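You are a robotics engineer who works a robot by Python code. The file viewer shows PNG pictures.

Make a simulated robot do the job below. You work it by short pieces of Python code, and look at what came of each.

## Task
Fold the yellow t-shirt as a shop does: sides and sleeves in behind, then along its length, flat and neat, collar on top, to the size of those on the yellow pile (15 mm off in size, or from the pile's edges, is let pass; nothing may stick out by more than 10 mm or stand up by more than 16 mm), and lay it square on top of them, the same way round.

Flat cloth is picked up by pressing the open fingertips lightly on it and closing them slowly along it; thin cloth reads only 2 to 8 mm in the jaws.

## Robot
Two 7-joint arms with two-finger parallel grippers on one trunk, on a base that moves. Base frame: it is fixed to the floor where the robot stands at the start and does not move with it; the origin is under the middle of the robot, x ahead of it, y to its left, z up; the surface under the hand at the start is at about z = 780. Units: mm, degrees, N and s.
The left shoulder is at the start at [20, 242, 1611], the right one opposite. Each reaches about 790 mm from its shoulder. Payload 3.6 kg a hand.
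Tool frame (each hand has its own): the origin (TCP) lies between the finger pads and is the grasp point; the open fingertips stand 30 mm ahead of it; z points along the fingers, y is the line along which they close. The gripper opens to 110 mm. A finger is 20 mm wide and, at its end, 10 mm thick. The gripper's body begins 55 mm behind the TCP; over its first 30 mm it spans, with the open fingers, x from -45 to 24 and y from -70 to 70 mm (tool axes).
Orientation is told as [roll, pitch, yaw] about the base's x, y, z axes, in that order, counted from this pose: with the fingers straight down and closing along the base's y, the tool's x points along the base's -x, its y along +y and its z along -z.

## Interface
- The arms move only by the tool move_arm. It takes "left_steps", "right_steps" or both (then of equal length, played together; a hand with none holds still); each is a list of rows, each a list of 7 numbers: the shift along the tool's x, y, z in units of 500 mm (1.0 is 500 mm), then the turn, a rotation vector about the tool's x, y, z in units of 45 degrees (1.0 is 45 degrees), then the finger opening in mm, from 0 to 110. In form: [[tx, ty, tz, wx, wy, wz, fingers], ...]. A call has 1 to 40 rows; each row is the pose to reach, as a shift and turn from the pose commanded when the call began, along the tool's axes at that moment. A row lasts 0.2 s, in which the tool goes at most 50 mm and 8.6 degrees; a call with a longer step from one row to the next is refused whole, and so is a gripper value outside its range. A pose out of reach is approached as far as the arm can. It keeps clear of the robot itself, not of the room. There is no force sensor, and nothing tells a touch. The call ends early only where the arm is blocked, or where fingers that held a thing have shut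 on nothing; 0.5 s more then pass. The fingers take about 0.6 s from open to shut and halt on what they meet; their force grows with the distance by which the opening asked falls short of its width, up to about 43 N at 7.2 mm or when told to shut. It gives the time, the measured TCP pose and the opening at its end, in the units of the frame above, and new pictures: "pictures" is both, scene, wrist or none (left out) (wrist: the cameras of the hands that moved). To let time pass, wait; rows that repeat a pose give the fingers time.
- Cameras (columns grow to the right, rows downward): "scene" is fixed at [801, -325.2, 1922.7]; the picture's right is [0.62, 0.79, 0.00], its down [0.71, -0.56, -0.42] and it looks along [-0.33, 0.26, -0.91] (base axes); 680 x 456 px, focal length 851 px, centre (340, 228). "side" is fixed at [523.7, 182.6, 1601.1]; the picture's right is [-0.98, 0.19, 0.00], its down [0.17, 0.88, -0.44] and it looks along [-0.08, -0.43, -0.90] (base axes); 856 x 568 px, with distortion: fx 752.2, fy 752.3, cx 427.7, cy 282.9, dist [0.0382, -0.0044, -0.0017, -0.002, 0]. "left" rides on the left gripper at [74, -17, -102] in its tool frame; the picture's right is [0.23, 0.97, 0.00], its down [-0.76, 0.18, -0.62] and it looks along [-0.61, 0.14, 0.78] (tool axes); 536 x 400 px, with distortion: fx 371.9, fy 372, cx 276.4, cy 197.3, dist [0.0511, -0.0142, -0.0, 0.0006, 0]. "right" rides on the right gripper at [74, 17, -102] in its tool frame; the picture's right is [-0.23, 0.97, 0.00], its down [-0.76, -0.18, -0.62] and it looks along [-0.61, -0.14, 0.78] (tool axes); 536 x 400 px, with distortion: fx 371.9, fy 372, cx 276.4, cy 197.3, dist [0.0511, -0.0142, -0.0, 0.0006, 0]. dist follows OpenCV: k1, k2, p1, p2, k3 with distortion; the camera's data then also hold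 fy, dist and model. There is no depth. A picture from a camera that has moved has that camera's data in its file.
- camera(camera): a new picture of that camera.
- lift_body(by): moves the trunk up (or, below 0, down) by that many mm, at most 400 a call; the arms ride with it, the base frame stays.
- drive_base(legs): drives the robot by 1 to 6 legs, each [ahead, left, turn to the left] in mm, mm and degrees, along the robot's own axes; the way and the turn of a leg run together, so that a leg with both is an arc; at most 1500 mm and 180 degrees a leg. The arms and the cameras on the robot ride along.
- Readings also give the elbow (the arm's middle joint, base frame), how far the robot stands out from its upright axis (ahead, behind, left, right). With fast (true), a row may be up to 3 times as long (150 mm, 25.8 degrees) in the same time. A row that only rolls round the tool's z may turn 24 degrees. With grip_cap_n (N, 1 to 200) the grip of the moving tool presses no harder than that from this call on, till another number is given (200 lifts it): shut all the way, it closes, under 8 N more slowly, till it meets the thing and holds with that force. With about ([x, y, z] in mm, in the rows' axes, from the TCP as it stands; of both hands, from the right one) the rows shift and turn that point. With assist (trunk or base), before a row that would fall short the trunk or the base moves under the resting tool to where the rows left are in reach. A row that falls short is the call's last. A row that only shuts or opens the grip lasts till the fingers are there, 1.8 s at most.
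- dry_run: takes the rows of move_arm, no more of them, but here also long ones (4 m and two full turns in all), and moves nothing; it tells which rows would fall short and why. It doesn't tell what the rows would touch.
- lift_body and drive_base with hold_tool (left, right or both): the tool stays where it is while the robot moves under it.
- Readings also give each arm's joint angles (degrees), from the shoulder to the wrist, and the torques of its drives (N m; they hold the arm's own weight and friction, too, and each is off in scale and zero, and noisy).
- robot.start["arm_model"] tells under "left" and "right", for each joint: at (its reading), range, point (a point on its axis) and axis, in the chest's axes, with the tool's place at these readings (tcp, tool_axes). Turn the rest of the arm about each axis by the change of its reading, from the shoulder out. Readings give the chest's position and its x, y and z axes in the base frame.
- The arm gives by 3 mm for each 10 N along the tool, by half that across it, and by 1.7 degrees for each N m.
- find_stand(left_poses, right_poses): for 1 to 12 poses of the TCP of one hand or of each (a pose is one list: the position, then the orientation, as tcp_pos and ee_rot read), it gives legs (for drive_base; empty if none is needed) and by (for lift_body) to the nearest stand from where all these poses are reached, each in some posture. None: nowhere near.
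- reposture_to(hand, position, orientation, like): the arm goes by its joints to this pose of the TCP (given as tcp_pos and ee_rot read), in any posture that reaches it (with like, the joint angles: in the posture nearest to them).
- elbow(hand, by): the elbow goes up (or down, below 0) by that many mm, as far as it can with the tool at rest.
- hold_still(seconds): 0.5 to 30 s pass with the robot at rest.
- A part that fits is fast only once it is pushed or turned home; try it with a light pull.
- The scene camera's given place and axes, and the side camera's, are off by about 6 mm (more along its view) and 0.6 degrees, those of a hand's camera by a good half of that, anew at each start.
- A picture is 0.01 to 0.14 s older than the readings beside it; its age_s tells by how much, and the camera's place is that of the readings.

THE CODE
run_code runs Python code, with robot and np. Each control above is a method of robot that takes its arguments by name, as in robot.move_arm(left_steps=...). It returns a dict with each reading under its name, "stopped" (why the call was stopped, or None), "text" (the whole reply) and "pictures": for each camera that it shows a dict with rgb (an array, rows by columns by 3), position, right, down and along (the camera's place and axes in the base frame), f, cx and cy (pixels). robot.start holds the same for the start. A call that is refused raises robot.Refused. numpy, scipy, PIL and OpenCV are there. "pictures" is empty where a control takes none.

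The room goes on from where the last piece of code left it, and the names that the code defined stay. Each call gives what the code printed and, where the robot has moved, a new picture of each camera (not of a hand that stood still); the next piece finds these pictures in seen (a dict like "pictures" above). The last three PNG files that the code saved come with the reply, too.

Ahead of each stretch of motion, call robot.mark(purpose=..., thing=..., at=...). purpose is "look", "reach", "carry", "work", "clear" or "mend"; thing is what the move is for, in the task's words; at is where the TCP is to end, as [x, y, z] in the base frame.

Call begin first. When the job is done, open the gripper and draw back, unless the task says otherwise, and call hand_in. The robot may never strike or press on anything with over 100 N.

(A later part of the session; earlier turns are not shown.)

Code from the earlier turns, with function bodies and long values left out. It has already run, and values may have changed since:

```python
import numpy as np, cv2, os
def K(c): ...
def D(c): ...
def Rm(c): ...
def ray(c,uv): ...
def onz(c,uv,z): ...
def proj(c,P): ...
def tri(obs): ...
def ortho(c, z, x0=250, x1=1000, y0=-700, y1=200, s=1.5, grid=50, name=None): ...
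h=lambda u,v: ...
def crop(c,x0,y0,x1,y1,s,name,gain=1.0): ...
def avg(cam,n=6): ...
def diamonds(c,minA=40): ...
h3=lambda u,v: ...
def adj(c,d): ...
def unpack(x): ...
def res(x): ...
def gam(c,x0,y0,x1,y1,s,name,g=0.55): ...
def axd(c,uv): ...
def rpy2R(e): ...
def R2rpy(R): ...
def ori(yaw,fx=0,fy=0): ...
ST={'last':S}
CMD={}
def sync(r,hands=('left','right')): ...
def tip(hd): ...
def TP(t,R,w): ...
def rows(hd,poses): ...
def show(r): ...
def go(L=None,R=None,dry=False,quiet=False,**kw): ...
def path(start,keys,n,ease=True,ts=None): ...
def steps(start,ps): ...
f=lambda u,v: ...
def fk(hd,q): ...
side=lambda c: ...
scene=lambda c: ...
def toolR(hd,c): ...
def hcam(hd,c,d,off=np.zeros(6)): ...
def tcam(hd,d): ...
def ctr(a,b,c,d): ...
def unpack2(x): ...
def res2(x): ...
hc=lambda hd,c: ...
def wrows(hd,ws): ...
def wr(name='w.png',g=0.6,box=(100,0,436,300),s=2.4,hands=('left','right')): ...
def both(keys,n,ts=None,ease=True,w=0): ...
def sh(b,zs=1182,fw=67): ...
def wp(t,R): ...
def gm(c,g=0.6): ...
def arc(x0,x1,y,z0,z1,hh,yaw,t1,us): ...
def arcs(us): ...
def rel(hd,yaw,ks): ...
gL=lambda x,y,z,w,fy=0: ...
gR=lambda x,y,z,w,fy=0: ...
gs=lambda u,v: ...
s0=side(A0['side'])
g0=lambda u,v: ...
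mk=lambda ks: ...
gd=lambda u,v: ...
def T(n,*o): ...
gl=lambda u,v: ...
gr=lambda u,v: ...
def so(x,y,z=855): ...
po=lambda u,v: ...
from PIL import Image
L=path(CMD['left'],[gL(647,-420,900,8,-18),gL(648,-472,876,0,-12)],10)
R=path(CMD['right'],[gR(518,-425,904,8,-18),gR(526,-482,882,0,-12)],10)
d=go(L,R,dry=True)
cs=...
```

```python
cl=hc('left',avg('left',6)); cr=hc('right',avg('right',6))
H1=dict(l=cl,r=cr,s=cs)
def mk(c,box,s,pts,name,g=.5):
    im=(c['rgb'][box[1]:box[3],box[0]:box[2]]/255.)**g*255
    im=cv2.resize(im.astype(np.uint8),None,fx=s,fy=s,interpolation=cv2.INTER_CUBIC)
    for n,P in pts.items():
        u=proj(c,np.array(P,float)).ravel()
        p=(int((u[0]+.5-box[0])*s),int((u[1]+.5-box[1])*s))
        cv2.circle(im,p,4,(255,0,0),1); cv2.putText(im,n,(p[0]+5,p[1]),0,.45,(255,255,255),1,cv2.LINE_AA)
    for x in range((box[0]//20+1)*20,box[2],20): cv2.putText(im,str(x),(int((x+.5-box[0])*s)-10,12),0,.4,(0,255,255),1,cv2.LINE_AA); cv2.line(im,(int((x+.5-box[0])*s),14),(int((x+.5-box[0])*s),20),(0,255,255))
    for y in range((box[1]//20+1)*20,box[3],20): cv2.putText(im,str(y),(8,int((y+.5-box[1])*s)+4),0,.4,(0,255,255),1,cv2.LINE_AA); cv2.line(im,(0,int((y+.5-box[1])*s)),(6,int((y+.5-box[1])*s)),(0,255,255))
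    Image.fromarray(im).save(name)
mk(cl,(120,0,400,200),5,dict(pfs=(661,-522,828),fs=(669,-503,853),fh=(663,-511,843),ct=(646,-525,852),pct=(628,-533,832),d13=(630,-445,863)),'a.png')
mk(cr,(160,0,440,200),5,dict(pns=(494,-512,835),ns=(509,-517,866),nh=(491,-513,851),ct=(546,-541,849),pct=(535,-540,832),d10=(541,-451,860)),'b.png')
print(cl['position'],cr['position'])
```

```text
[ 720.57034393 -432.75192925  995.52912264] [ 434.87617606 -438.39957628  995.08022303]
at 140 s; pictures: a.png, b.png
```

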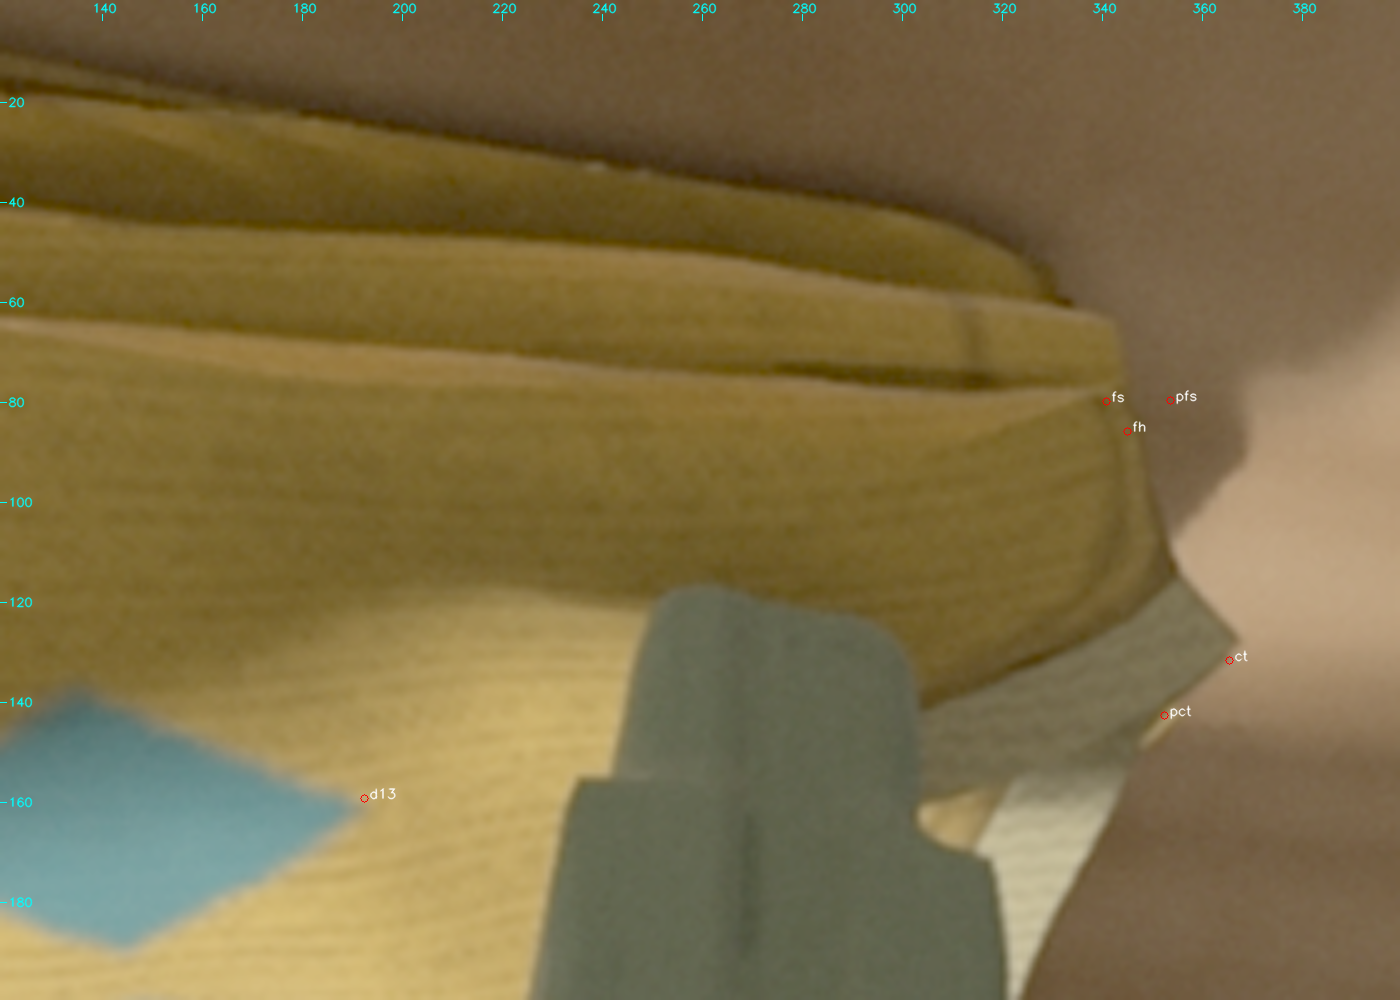

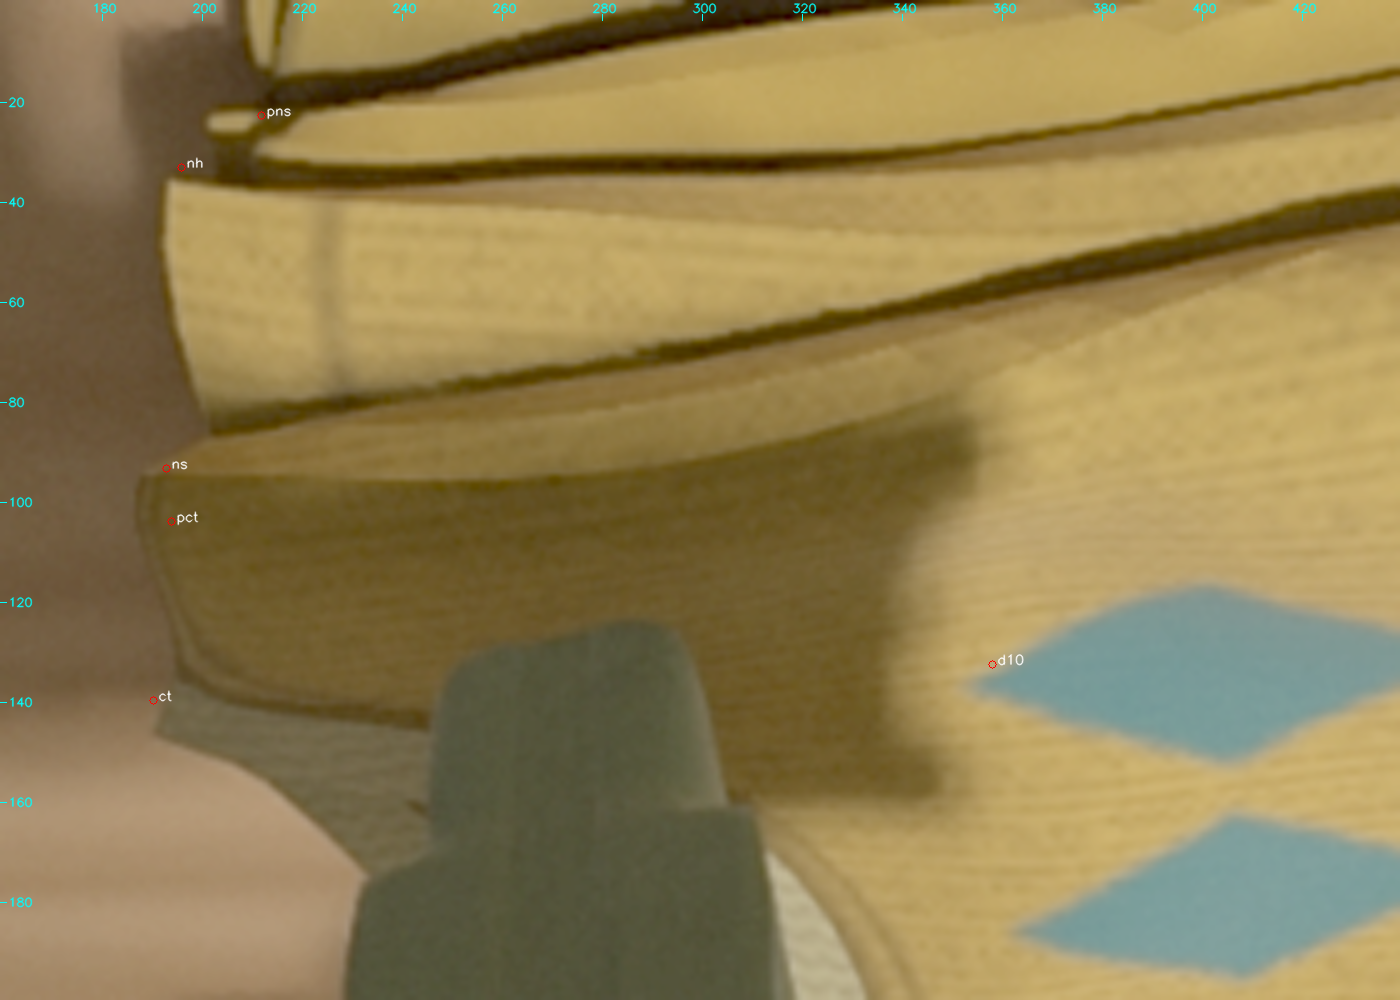

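```python
ortho(gm(s0,.7),833,450,720,-620,-300,s=4,grid=20,name='o0.png')
for n,c,uv in [('far hem corner',cl,(342.5,63)),('far hem edge',cl,(200,45.5)),('far hem edge',cl,(125,41)),('far top edge',cl,(200,68)),('far top edge',cl,(125,63)),('far sh',cl,(343,77)),('pile far',cl,(318,48)),('pile far',cl,(200,26)),('near hem',cr,(193,35.5)),('near low edge',cr,(340,31)),('near sh',cr,(187,94.5)),('near top edge',cr,(300,71)),('near top edge',cr,(420,42)),('pile near',cr,(212,30))]:
    print(n,uv,[np.round(onz(c,uv,z),0).ravel()[:2].tolist() for z in (830,840,850,860)])
```

```text
far hem corner (342.5, 63) [[669.0, -512.0], [672.0, -508.0], [675.0, -503.0], [678.0, -498.0]]
far hem edge (200, 45.5) [[666.0, -446.0], [669.0, -445.0], [672.0, -445.0], [676.0, -444.0]]
far hem edge (125, 41) [[662.0, -417.0], [666.0, -418.0], [669.0, -419.0], [673.0, -420.0]]
far top edge (200, 68) [[656.0, -447.0], [660.0, -446.0], [664.0, -445.0], [668.0, -445.0]]
far top edge (125, 63) [[653.0, -417.0], [657.0, -418.0], [661.0, -419.0], [665.0, -420.0]]
far sh (343, 77) [[662.0, -515.0], [666.0, -510.0], [669.0, -505.0], [673.0, -500.0]]
pile far (318, 48) [[673.0, -498.0], [676.0, -494.0], [679.0, -490.0], [682.0, -486.0]]
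pile far (200, 26) [[673.0, -445.0], [676.0, -445.0], [679.0, -444.0], [682.0, -443.0]]
near hem (193, 35.5) [[500.0, -526.0], [496.0, -520.0], [492.0, -515.0], [488.0, -510.0]]
near low edge (340, 31) [[509.0, -458.0], [504.0, -456.0], [500.0, -455.0], [495.0, -454.0]]
near sh (187, 94.5) [[530.0, -543.0], [524.0, -536.0], [519.0, -530.0], [513.0, -524.0]]
near top edge (300, 71) [[525.0, -478.0], [519.0, -476.0], [514.0, -474.0], [508.0, -471.0]]
near top edge (420, 42) [[519.0, -425.0], [514.0, -425.0], [509.0, -426.0], [504.0, -427.0]]
pile near (212, 30) [[499.0, -515.0], [495.0, -511.0], [491.0, -506.0], [487.0, -501.0]]
at 140 s; pictures: o0.png
```

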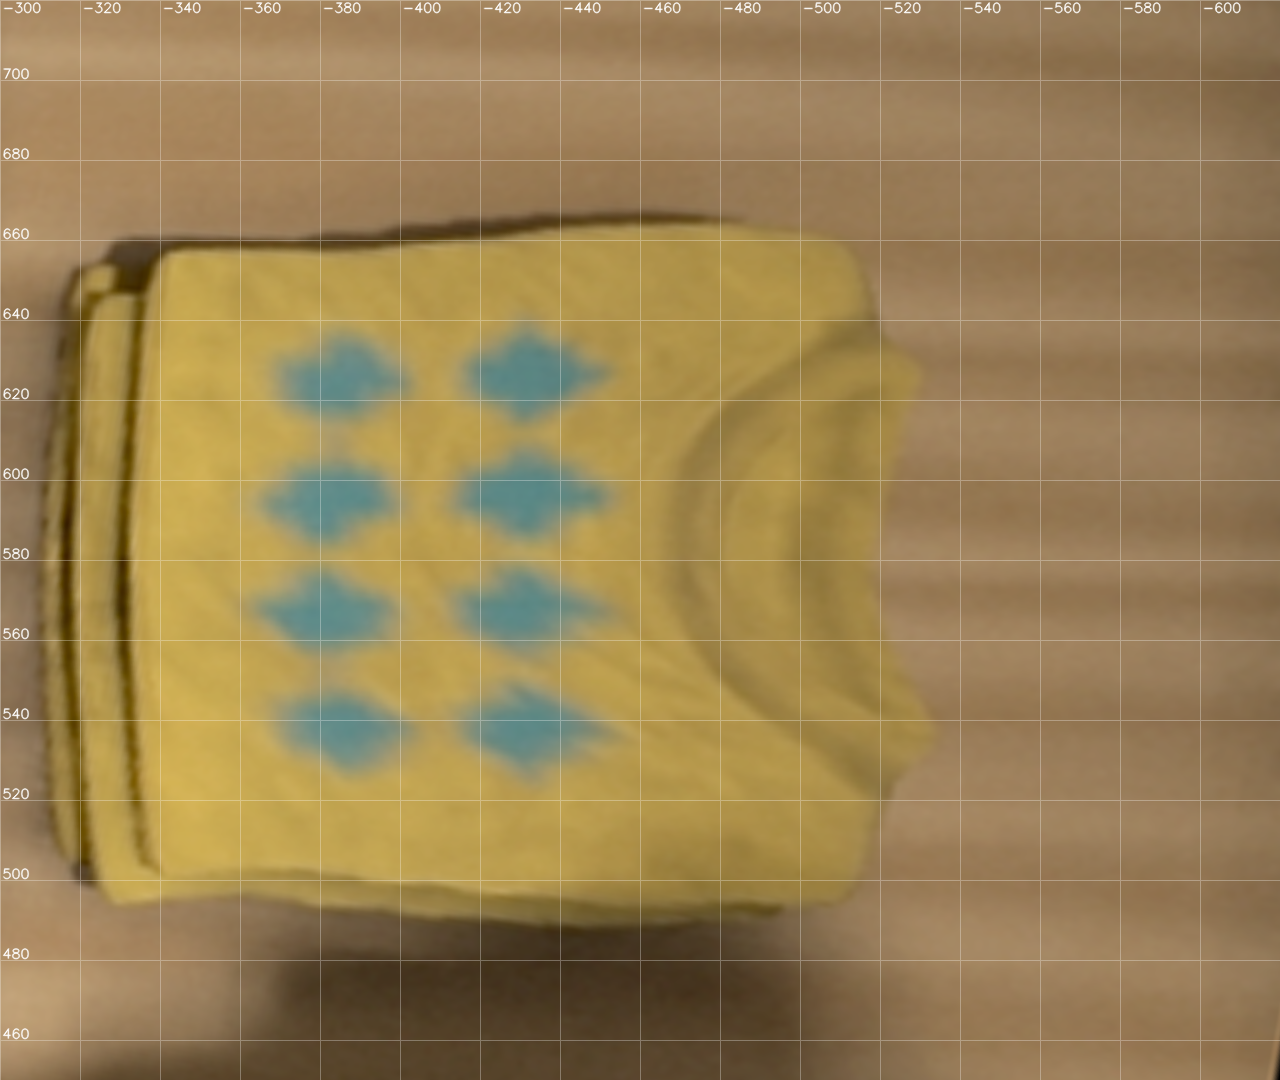

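```python
robot.mark(purpose='mend',thing='top half of the yellow t-shirt: square it over its lower half',at=[641,-474,879])
L=path(CMD['left'],[gL(648,-472,851,0,-12),gL(645.5,-477,849.5,0,-12)],8,ts=[0,4,8])
R=path(CMD['right'],[gR(525,-482,857,0,-14),gR(519,-482,856,0,-14)],8,ts=[0,4,8])
d=go(L,R,dry=True)
def both(name='w.png'):
    global cl,cr,cs
    cl=hc('left',avg('left',4)); cr=hc('right',avg('right',4)); cs=side(avg('side',4))
    mk(cl,(60,0,440,240),4,{},'a.png'); mk(cr,(120,0,500,240),4,{},'b.png')
    ortho(gm(cs,.7),858,450,720,-620,-300,s=3,grid=20,name='o2.png')
if 'every row' in d['text']:
    go(L,R); both()
```

```text
DRY every row is in reach
t 142.8 stopped None base [120.1, -161.6, -31.3] chest [165.1, -188.7, 1185.6] out [680.0, 310.0, 310.0, 370.0]
left tip [ 647.1 -476.1  850.1] err [1.6 0.9 0.7] [0.1 0.  0.3] w 0.0 elbow [532.8, -165.0, 1053.9] 
   q [70.8, -1.4, -54.0, 50.4, 81.4, -102.8, -76.6] tau [15.22, -3.01, 3.28, 3.7, 0.24, 0.5, -0.04]
right tip [ 520.7 -481.9  857.2] err [1.9 0.1 1.3] [0.1 0.5 0.4] w 0.0 elbow [267.9, -612.9, 1080.0] 
   q [78.4, 18.0, -85.4, 94.7, 94.0, -115.4, 82.3] tau [15.17, -0.36, 7.59, 2.6, -0.06, -0.25, 0.02]
at 143 s; pictures: scene, right, left, side, a.png, b.png, o2.png
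```

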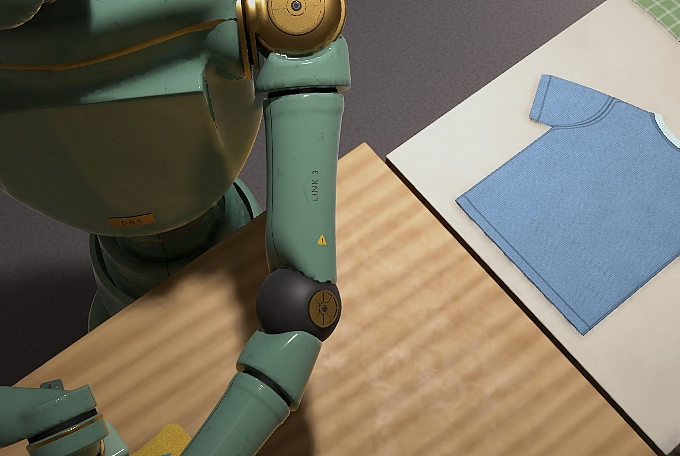

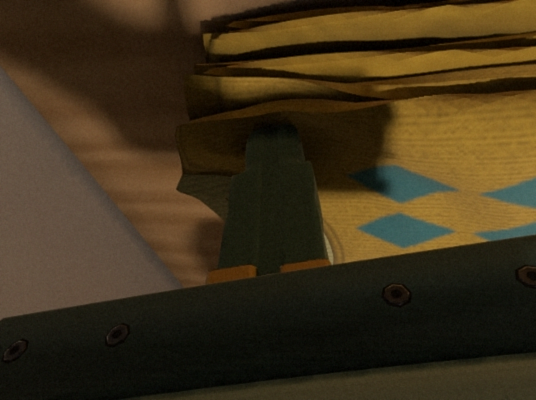

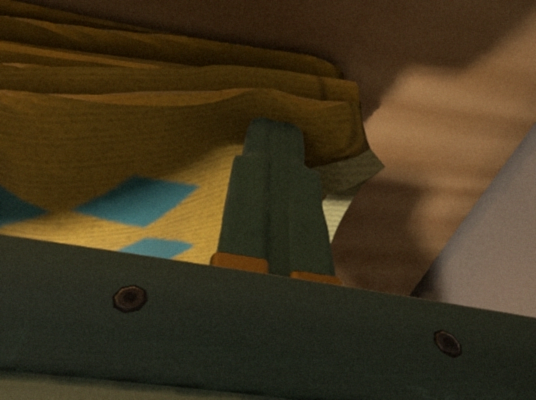

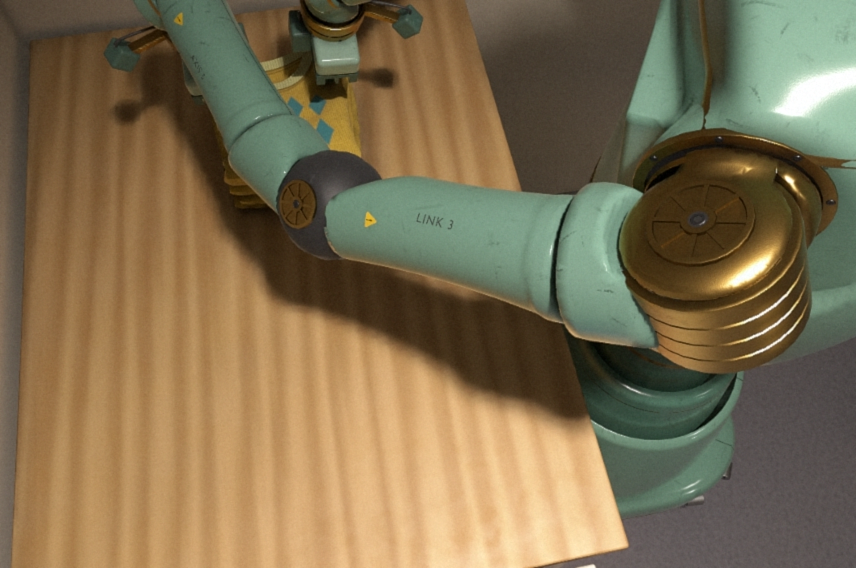

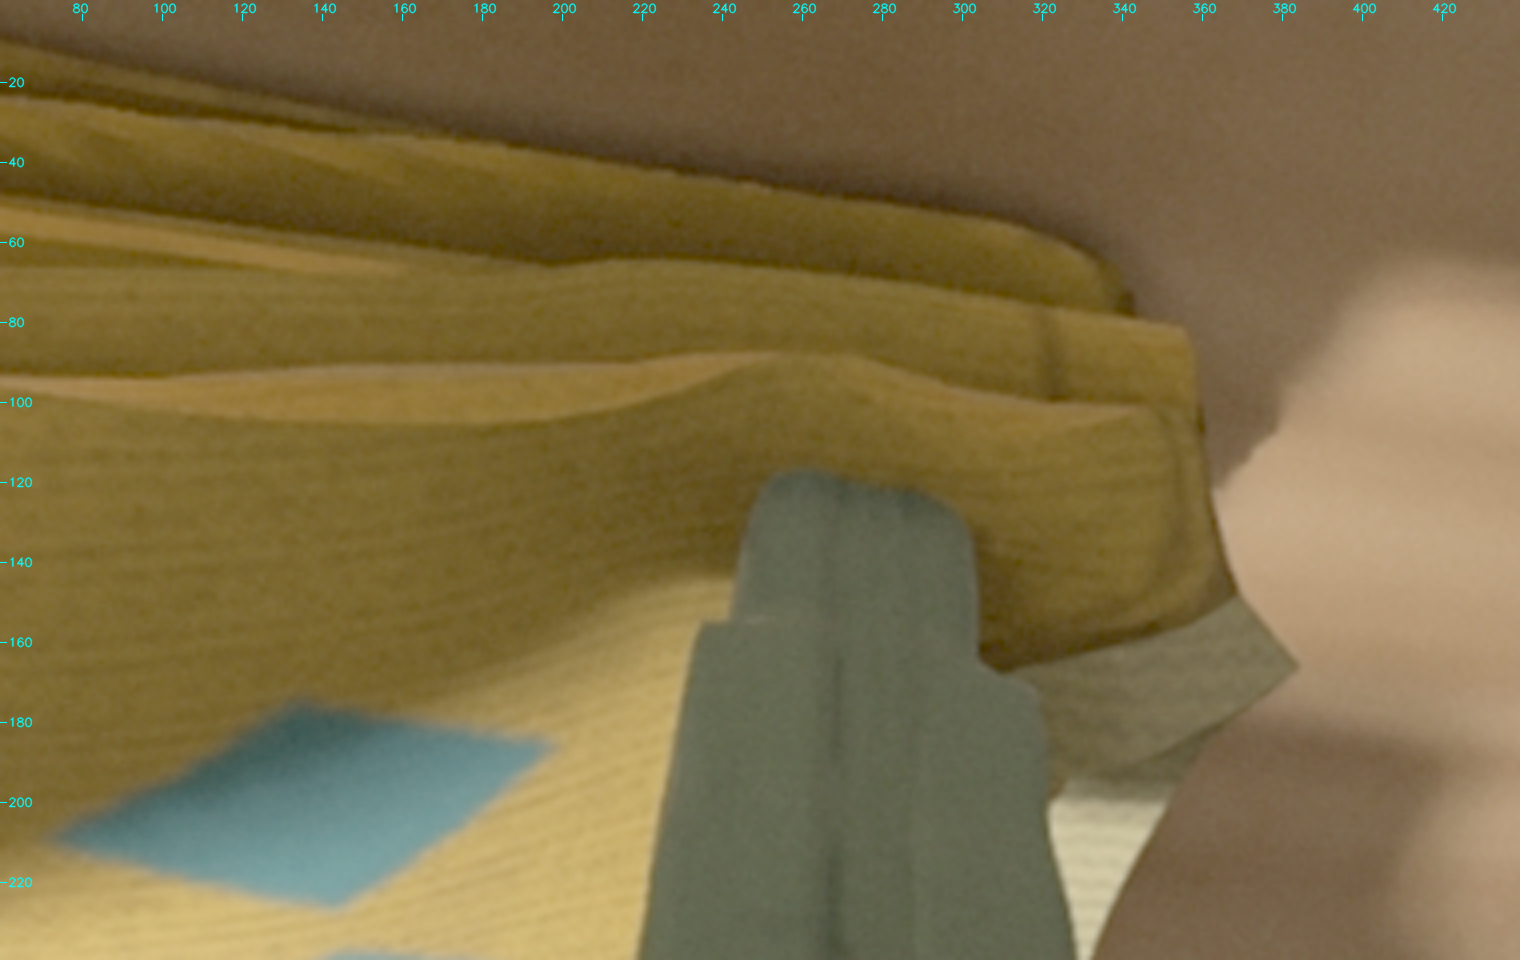

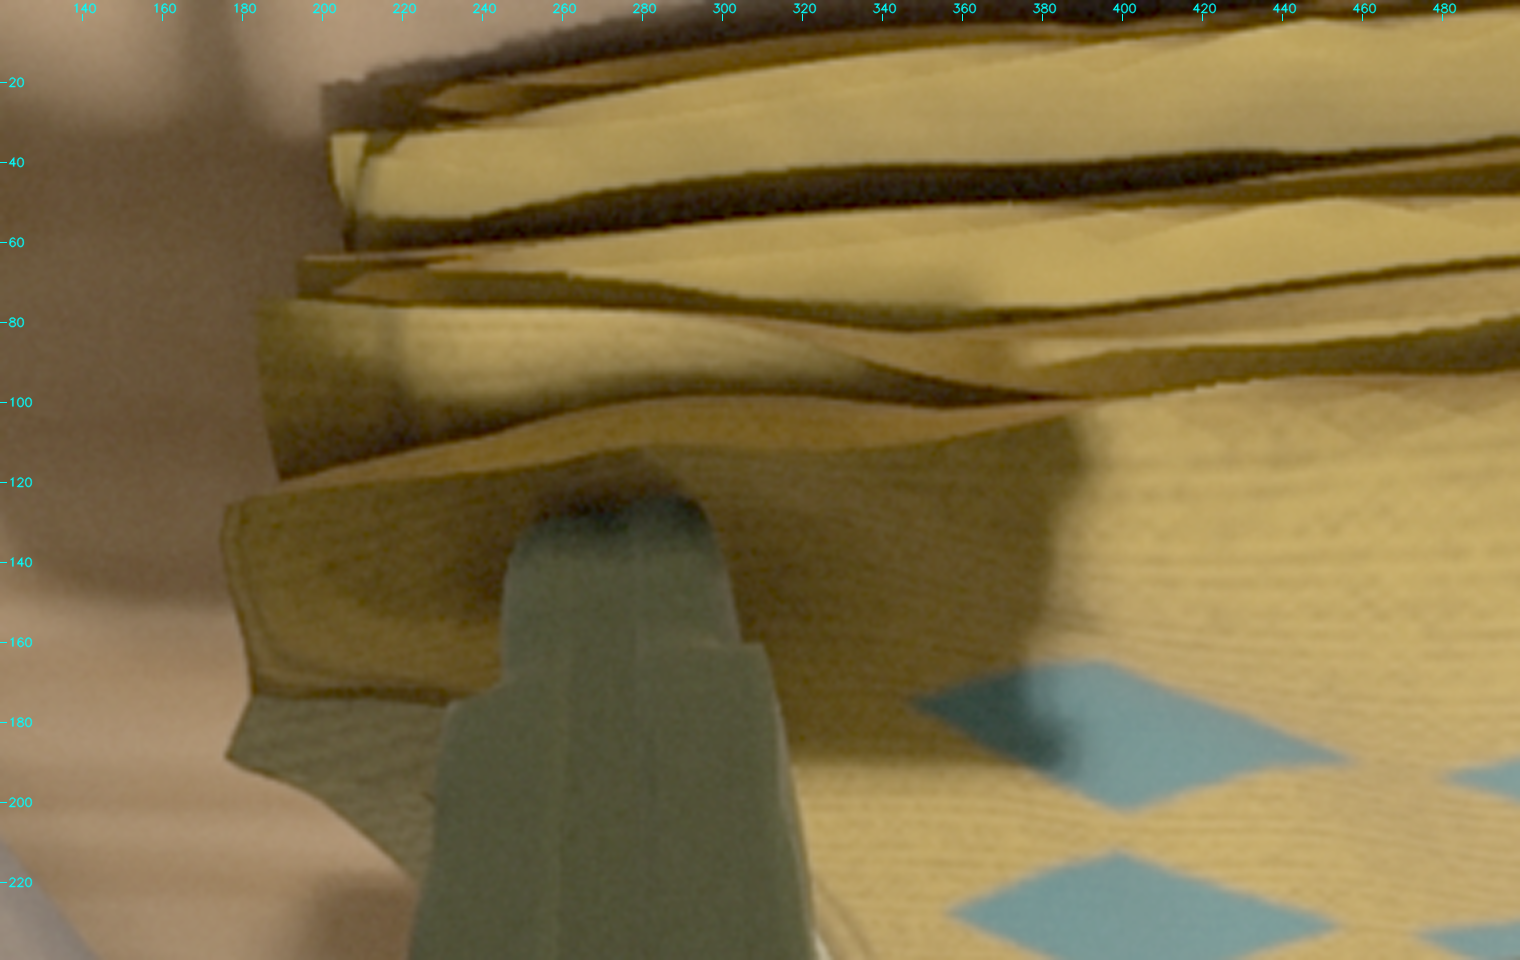

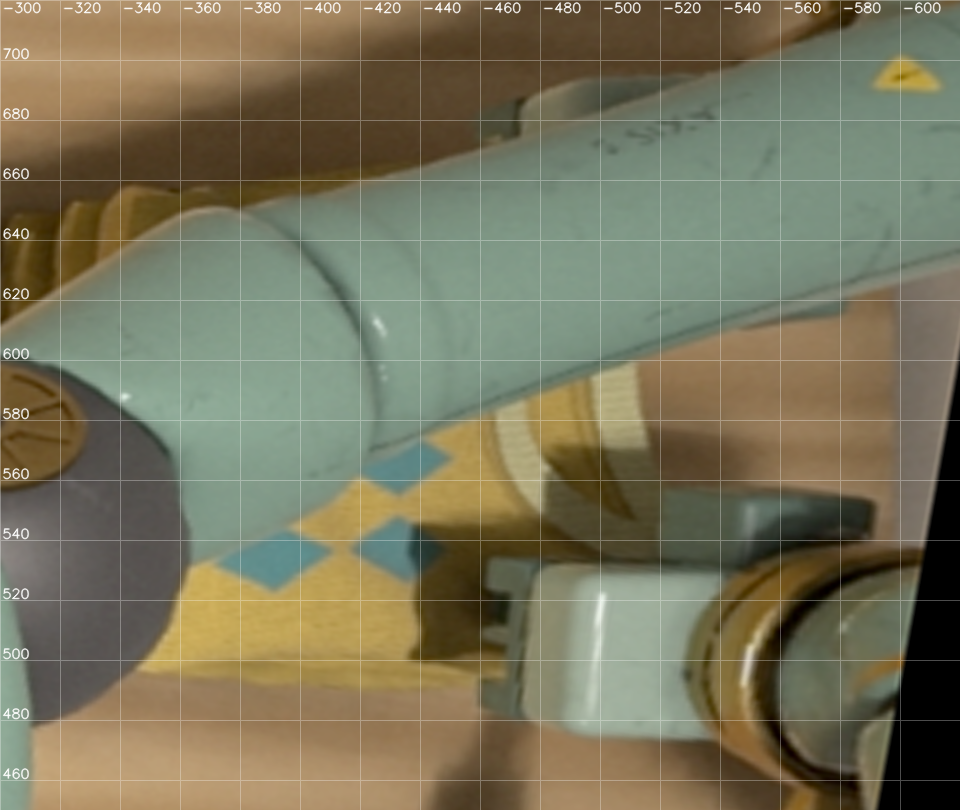

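```python
for n,c,uv in [('far hem corner',cl,(356,82)),('far sh',cl,(353,101)),('far ct',cl,(384,165.5)),('d13',cl,(198,186)),('pile far',cl,(328,60)),('near hem',cr,(184,74)),('near low edge',cr,(340,82)),('near sh',cr,(176,125)),('near ct',cr,(176,189)),('near top edge',cr,(300,98)),('near top edge',cr,(440,93)),('pile near',cr,(203,72)),('pile hem',cr,(194,64))]:
    print(n,uv,[np.round(onz(c,uv,z),0).ravel()[:2].tolist() for z in (830,840,850,860)])
print(tri([(H1['r'],(201,22)),(cr,(194,64))]))
print(tri([(H1['r'],(193,35.5)),(cr,(184,74))]))
print(tri([(H1['l'],(342.5,63)),(cl,(356,82))]))
print([np.round(onz(H1['l'],(367,127),z),0).ravel()[:2].tolist() for z in (830,840,850,860)])
print([np.round(onz(H1['r'],(190.5,147),z),0).ravel()[:2].tolist() for z in (830,840,850,860)])
```

```text
far hem corner (356, 82) [[668.0, -513.0], [672.0, -507.0], [675.0, -502.0], [679.0, -496.0]]
far sh (353, 101) [[660.0, -515.0], [664.0, -509.0], [668.0, -503.0], [672.0, -498.0]]
far ct (384, 165.5) [[628.0, -545.0], [635.0, -537.0], [641.0, -529.0], [648.0, -522.0]]
d13 (198, 186) [[608.0, -454.0], [616.0, -452.0], [624.0, -451.0], [632.0, -450.0]]
pile far (328, 60) [[675.0, -497.0], [678.0, -493.0], [681.0, -489.0], [684.0, -484.0]]
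near hem (184, 74) [[499.0, -525.0], [494.0, -519.0], [488.0, -512.0], [483.0, -506.0]]
near low edge (340, 82) [[510.0, -458.0], [504.0, -456.0], [498.0, -454.0], [492.0, -453.0]]
near sh (176, 125) [[525.0, -542.0], [518.0, -535.0], [511.0, -527.0], [504.0, -519.0]]
near ct (176, 189) [[572.0, -565.0], [562.0, -556.0], [551.0, -546.0], [541.0, -537.0]]
near top edge (300, 98) [[516.0, -476.0], [509.0, -473.0], [503.0, -470.0], [497.0, -467.0]]
near top edge (440, 93) [[520.0, -420.0], [513.0, -421.0], [506.0, -422.0], [500.0, -423.0]]
pile near (203, 72) [[499.0, -516.0], [494.0, -510.0], [489.0, -504.0], [483.0, -498.0]]
pile hem (194, 64) [[495.0, -519.0], [490.0, -513.0], [485.0, -507.0], [480.0, -500.0]]
(array([ 496.17634758, -520.78059764,  826.65625942]), [0.3, 0.3])
(array([ 503.02094445, -530.29392967,  821.95772735]), [0.3, 0.3])
(array([ 670.87886874, -508.70165003,  837.4224738 ]), [0.1, 0.1])
[[637.0, -539.0], [642.0, -533.0], [647.0, -526.0], [652.0, -520.0]]
[[566.0, -557.0], [558.0, -550.0], [550.0, -542.0], [542.0, -535.0]]
at 143 s; pictures: none, as the robot has not moved
```

```python
L=path(CMD['left'],[gL(641.5,-485,849,0,-12)],5)
R=path(CMD['right'],[gR(511,-482,856,0,-14)],5)
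d=go(L,R,dry=True)
if 'every row' in d['text']:
    go(L,R); both()
```

```text
DRY every row is in reach
t 144.1 stopped None base [120.1, -161.6, -31.3] chest [165.1, -188.6, 1185.6] out [680.0, 310.0, 300.0, 380.0]
left tip [ 642.6 -483.1  849.7] err [1.1 1.9 0.8] [0.1 0.  0.3] w 0.0 elbow [529.0, -172.0, 1055.9] 
   q [71.3, -2.9, -54.2, 48.7, 80.8, -102.0, -76.9] tau [14.75, -3.43, 3.06, 3.93, 0.36, 0.42, -0.05]
right tip [ 512.7 -482.2  856.8] err [ 1.9 -0.2  0.9] [0.1 0.5 0.4] w 0.0 elbow [264.1, -618.0, 1080.0] 
   q [78.3, 19.1, -85.8, 96.8, 94.3, -115.7, 83.5] tau [16.06, -0.55, 6.73, 2.23, 0.1, -0.29, 0.1]
at 144 s; pictures: scene, right, left, side, a.png, b.png, o2.png
```

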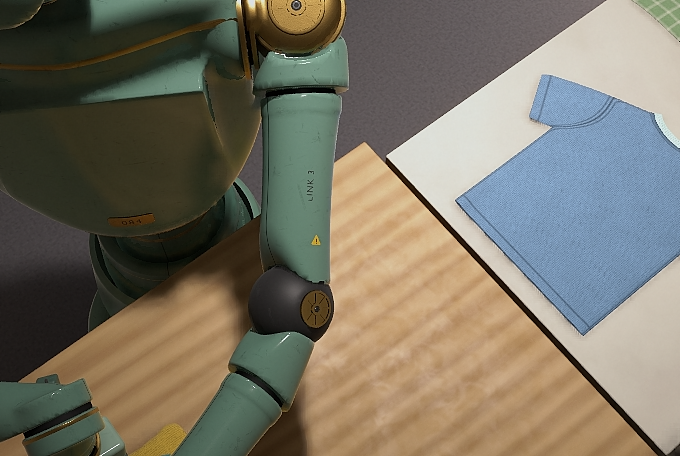

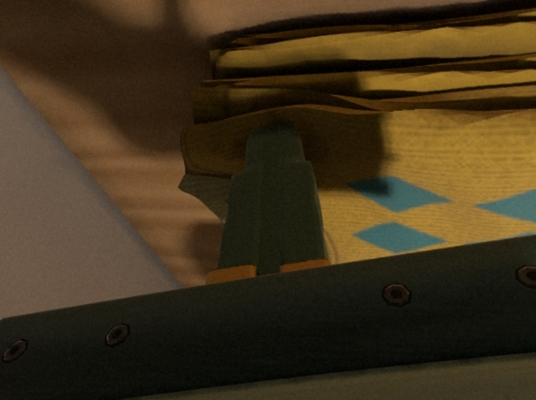

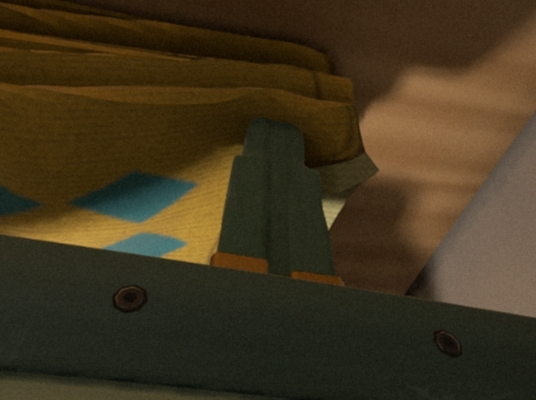

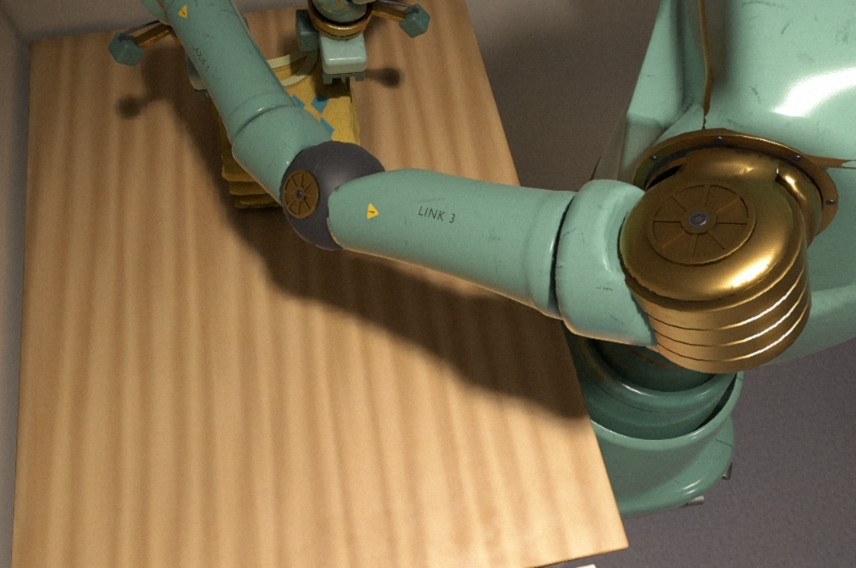

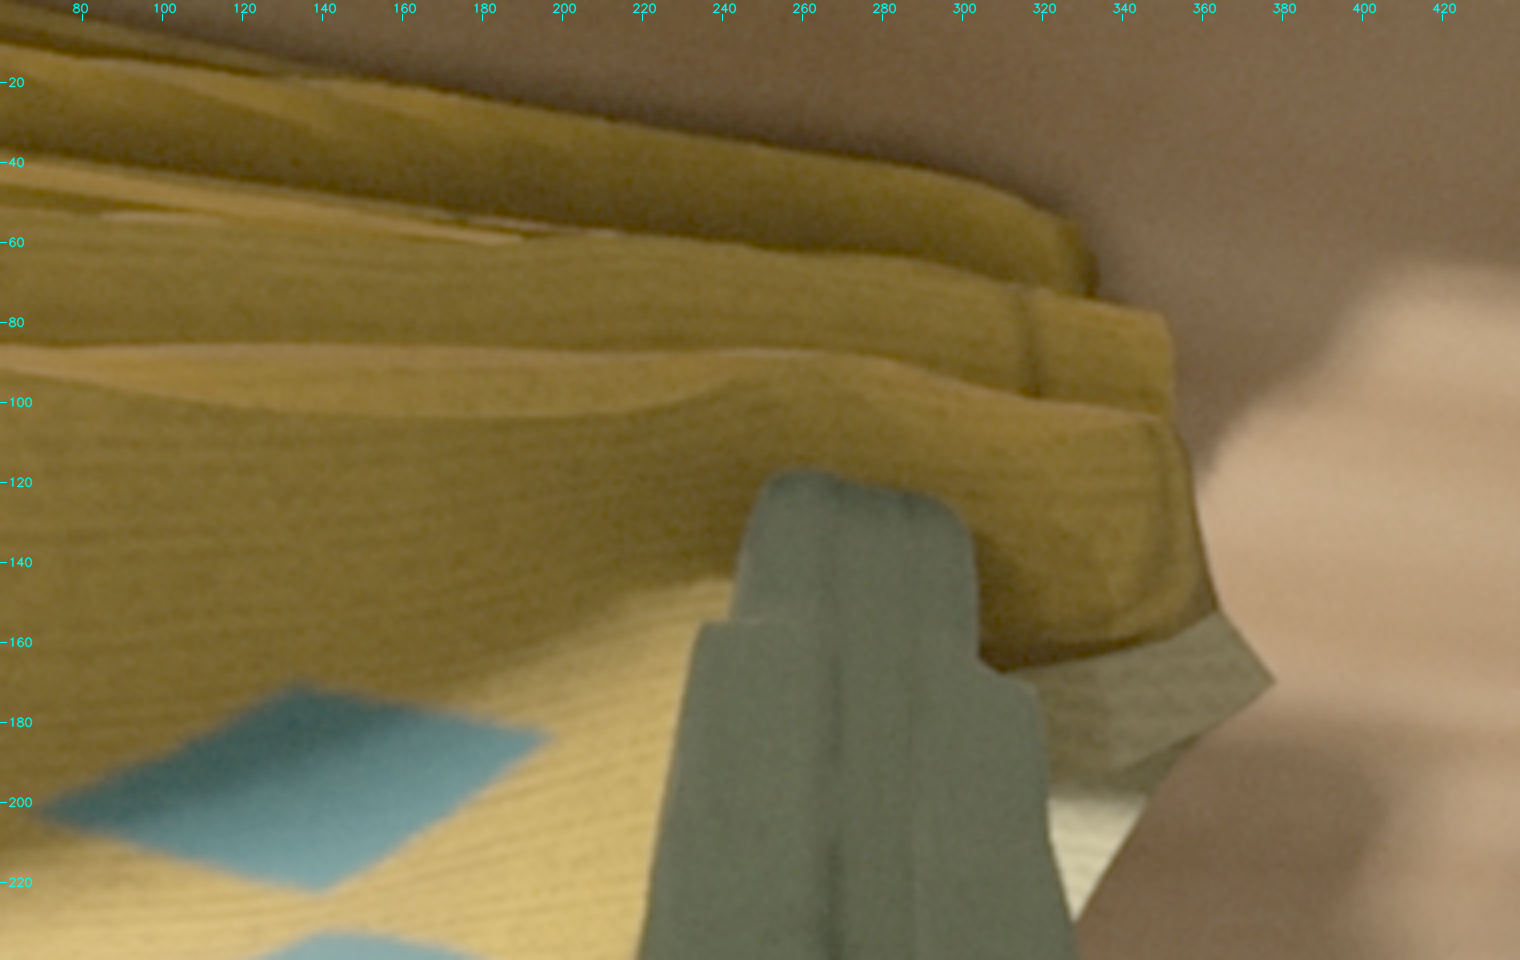

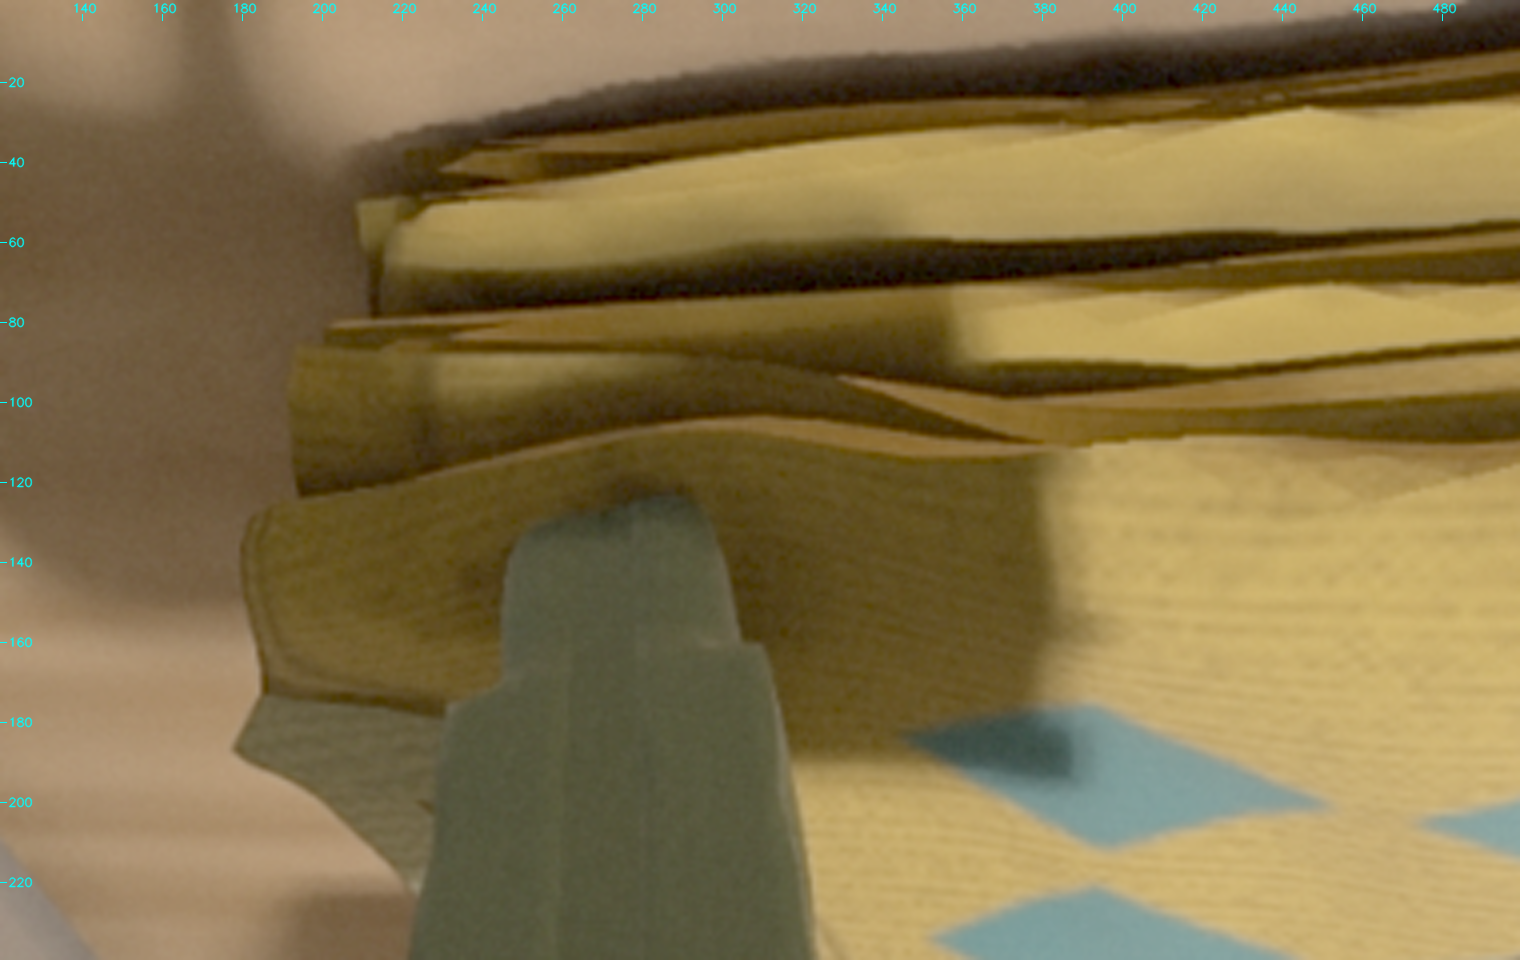

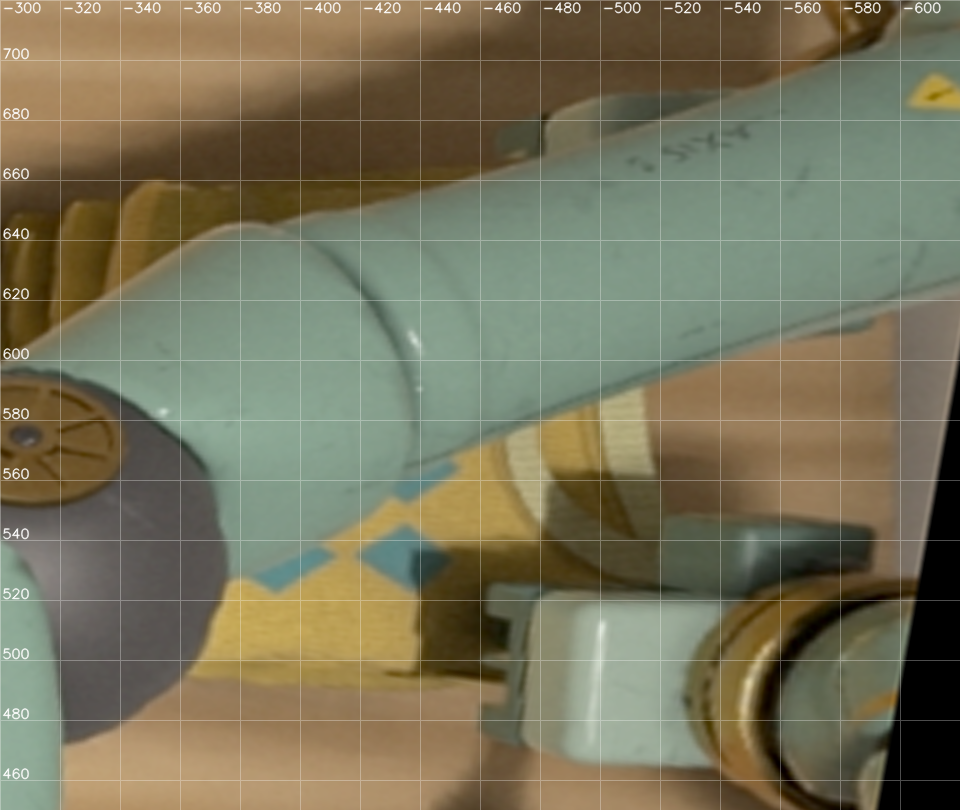

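```python
H2=dict(l=cl,r=cr,s=cs)
for n,c,uv in [('far hem corner',cl,(350,78)),('far sh',cl,(349,104)),('far ct',cl,(378,170)),('d13',cl,(198,183.5)),('pile far',cl,(318,52)),('near hem',cr,(193,86)),('near low edge',cr,(340,95)),('near sh',cr,(184,127)),('near ct',cr,(178,187)),('near top edge',cr,(300,104)),('near top edge',cr,(440,109)),('pile hem',cr,(201,80))]:
    print(n,uv,[np.round(onz(c,uv,z),0).ravel()[:2].tolist() for z in (830,840,850,860)])
```

```text
far hem corner (350, 78) [[665.0, -517.0], [669.0, -511.0], [672.0, -506.0], [676.0, -501.0]]
far sh (349, 104) [[654.0, -521.0], [658.0, -515.0], [663.0, -510.0], [667.0, -504.0]]
far ct (378, 170) [[621.0, -550.0], [628.0, -543.0], [634.0, -535.0], [641.0, -527.0]]
d13 (198, 183.5) [[605.0, -461.0], [613.0, -460.0], [621.0, -458.0], [629.0, -457.0]]
pile far (318, 52) [[673.0, -500.0], [676.0, -496.0], [679.0, -492.0], [682.0, -488.0]]
near hem (193, 86) [[497.0, -524.0], [491.0, -517.0], [486.0, -511.0], [480.0, -505.0]]
near low edge (340, 95) [[508.0, -459.0], [502.0, -457.0], [495.0, -455.0], [489.0, -454.0]]
near sh (184, 127) [[519.0, -539.0], [512.0, -531.0], [504.0, -524.0], [497.0, -516.0]]
near ct (178, 187) [[562.0, -563.0], [552.0, -554.0], [542.0, -545.0], [531.0, -535.0]]
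near top edge (300, 104) [[511.0, -476.0], [504.0, -473.0], [498.0, -470.0], [491.0, -468.0]]
near top edge (440, 109) [[519.0, -419.0], [512.0, -421.0], [505.0, -422.0], [498.0, -423.0]]
pile hem (201, 80) [[494.0, -519.0], [489.0, -513.0], [484.0, -507.0], [478.0, -501.0]]
at 144 s; pictures: none, as the robot has not moved
```

```python
L=path(CMD['left'],[gL(641.5,-485,864,0,-12),gL(641,-470,884,0,-12)],6,ts=[0,3,6])
R=path(CMD['right'],[gR(511,-482,870,0,-14),gR(511,-480,888,0,-14)],6,ts=[0,3,6])
d=go(L,R,dry=True)
if 'every row' in d['text']:
    go(L,R); both()
```

```text
DRY every row is in reach
t 146.2 stopped None base [120.1, -161.6, -31.3] chest [165.3, -189.1, 1185.6] out [670.0, 310.0, 310.0, 380.0]
left tip [ 641.2 -469.9  884. ] err [ 0.2  0.2 -0. ] [-0.2 -0.   0.3] w 0.0 elbow [541.9, -154.1, 1057.1] 
   q [71.5, 1.1, -52.9, 58.4, 86.1, -110.4, -69.3] tau [17.16, -2.34, 4.62, 3.74, 0.14, 0.16, -0.19]
right tip [ 512.4 -480.4  888.5] err [ 1.6 -0.4  0.6] [0.1 0.6 0.4] w 0.0 elbow [269.1, -621.9, 1102.0] 
   q [82.6, 19.4, -85.7, 98.9, 100.3, -118.8, 86.6] tau [16.56, -0.97, 7.76, 1.42, -0.05, -0.42, 0.05]
at 146 s; pictures: scene, right, left, side, a.png, b.png, o2.png
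```

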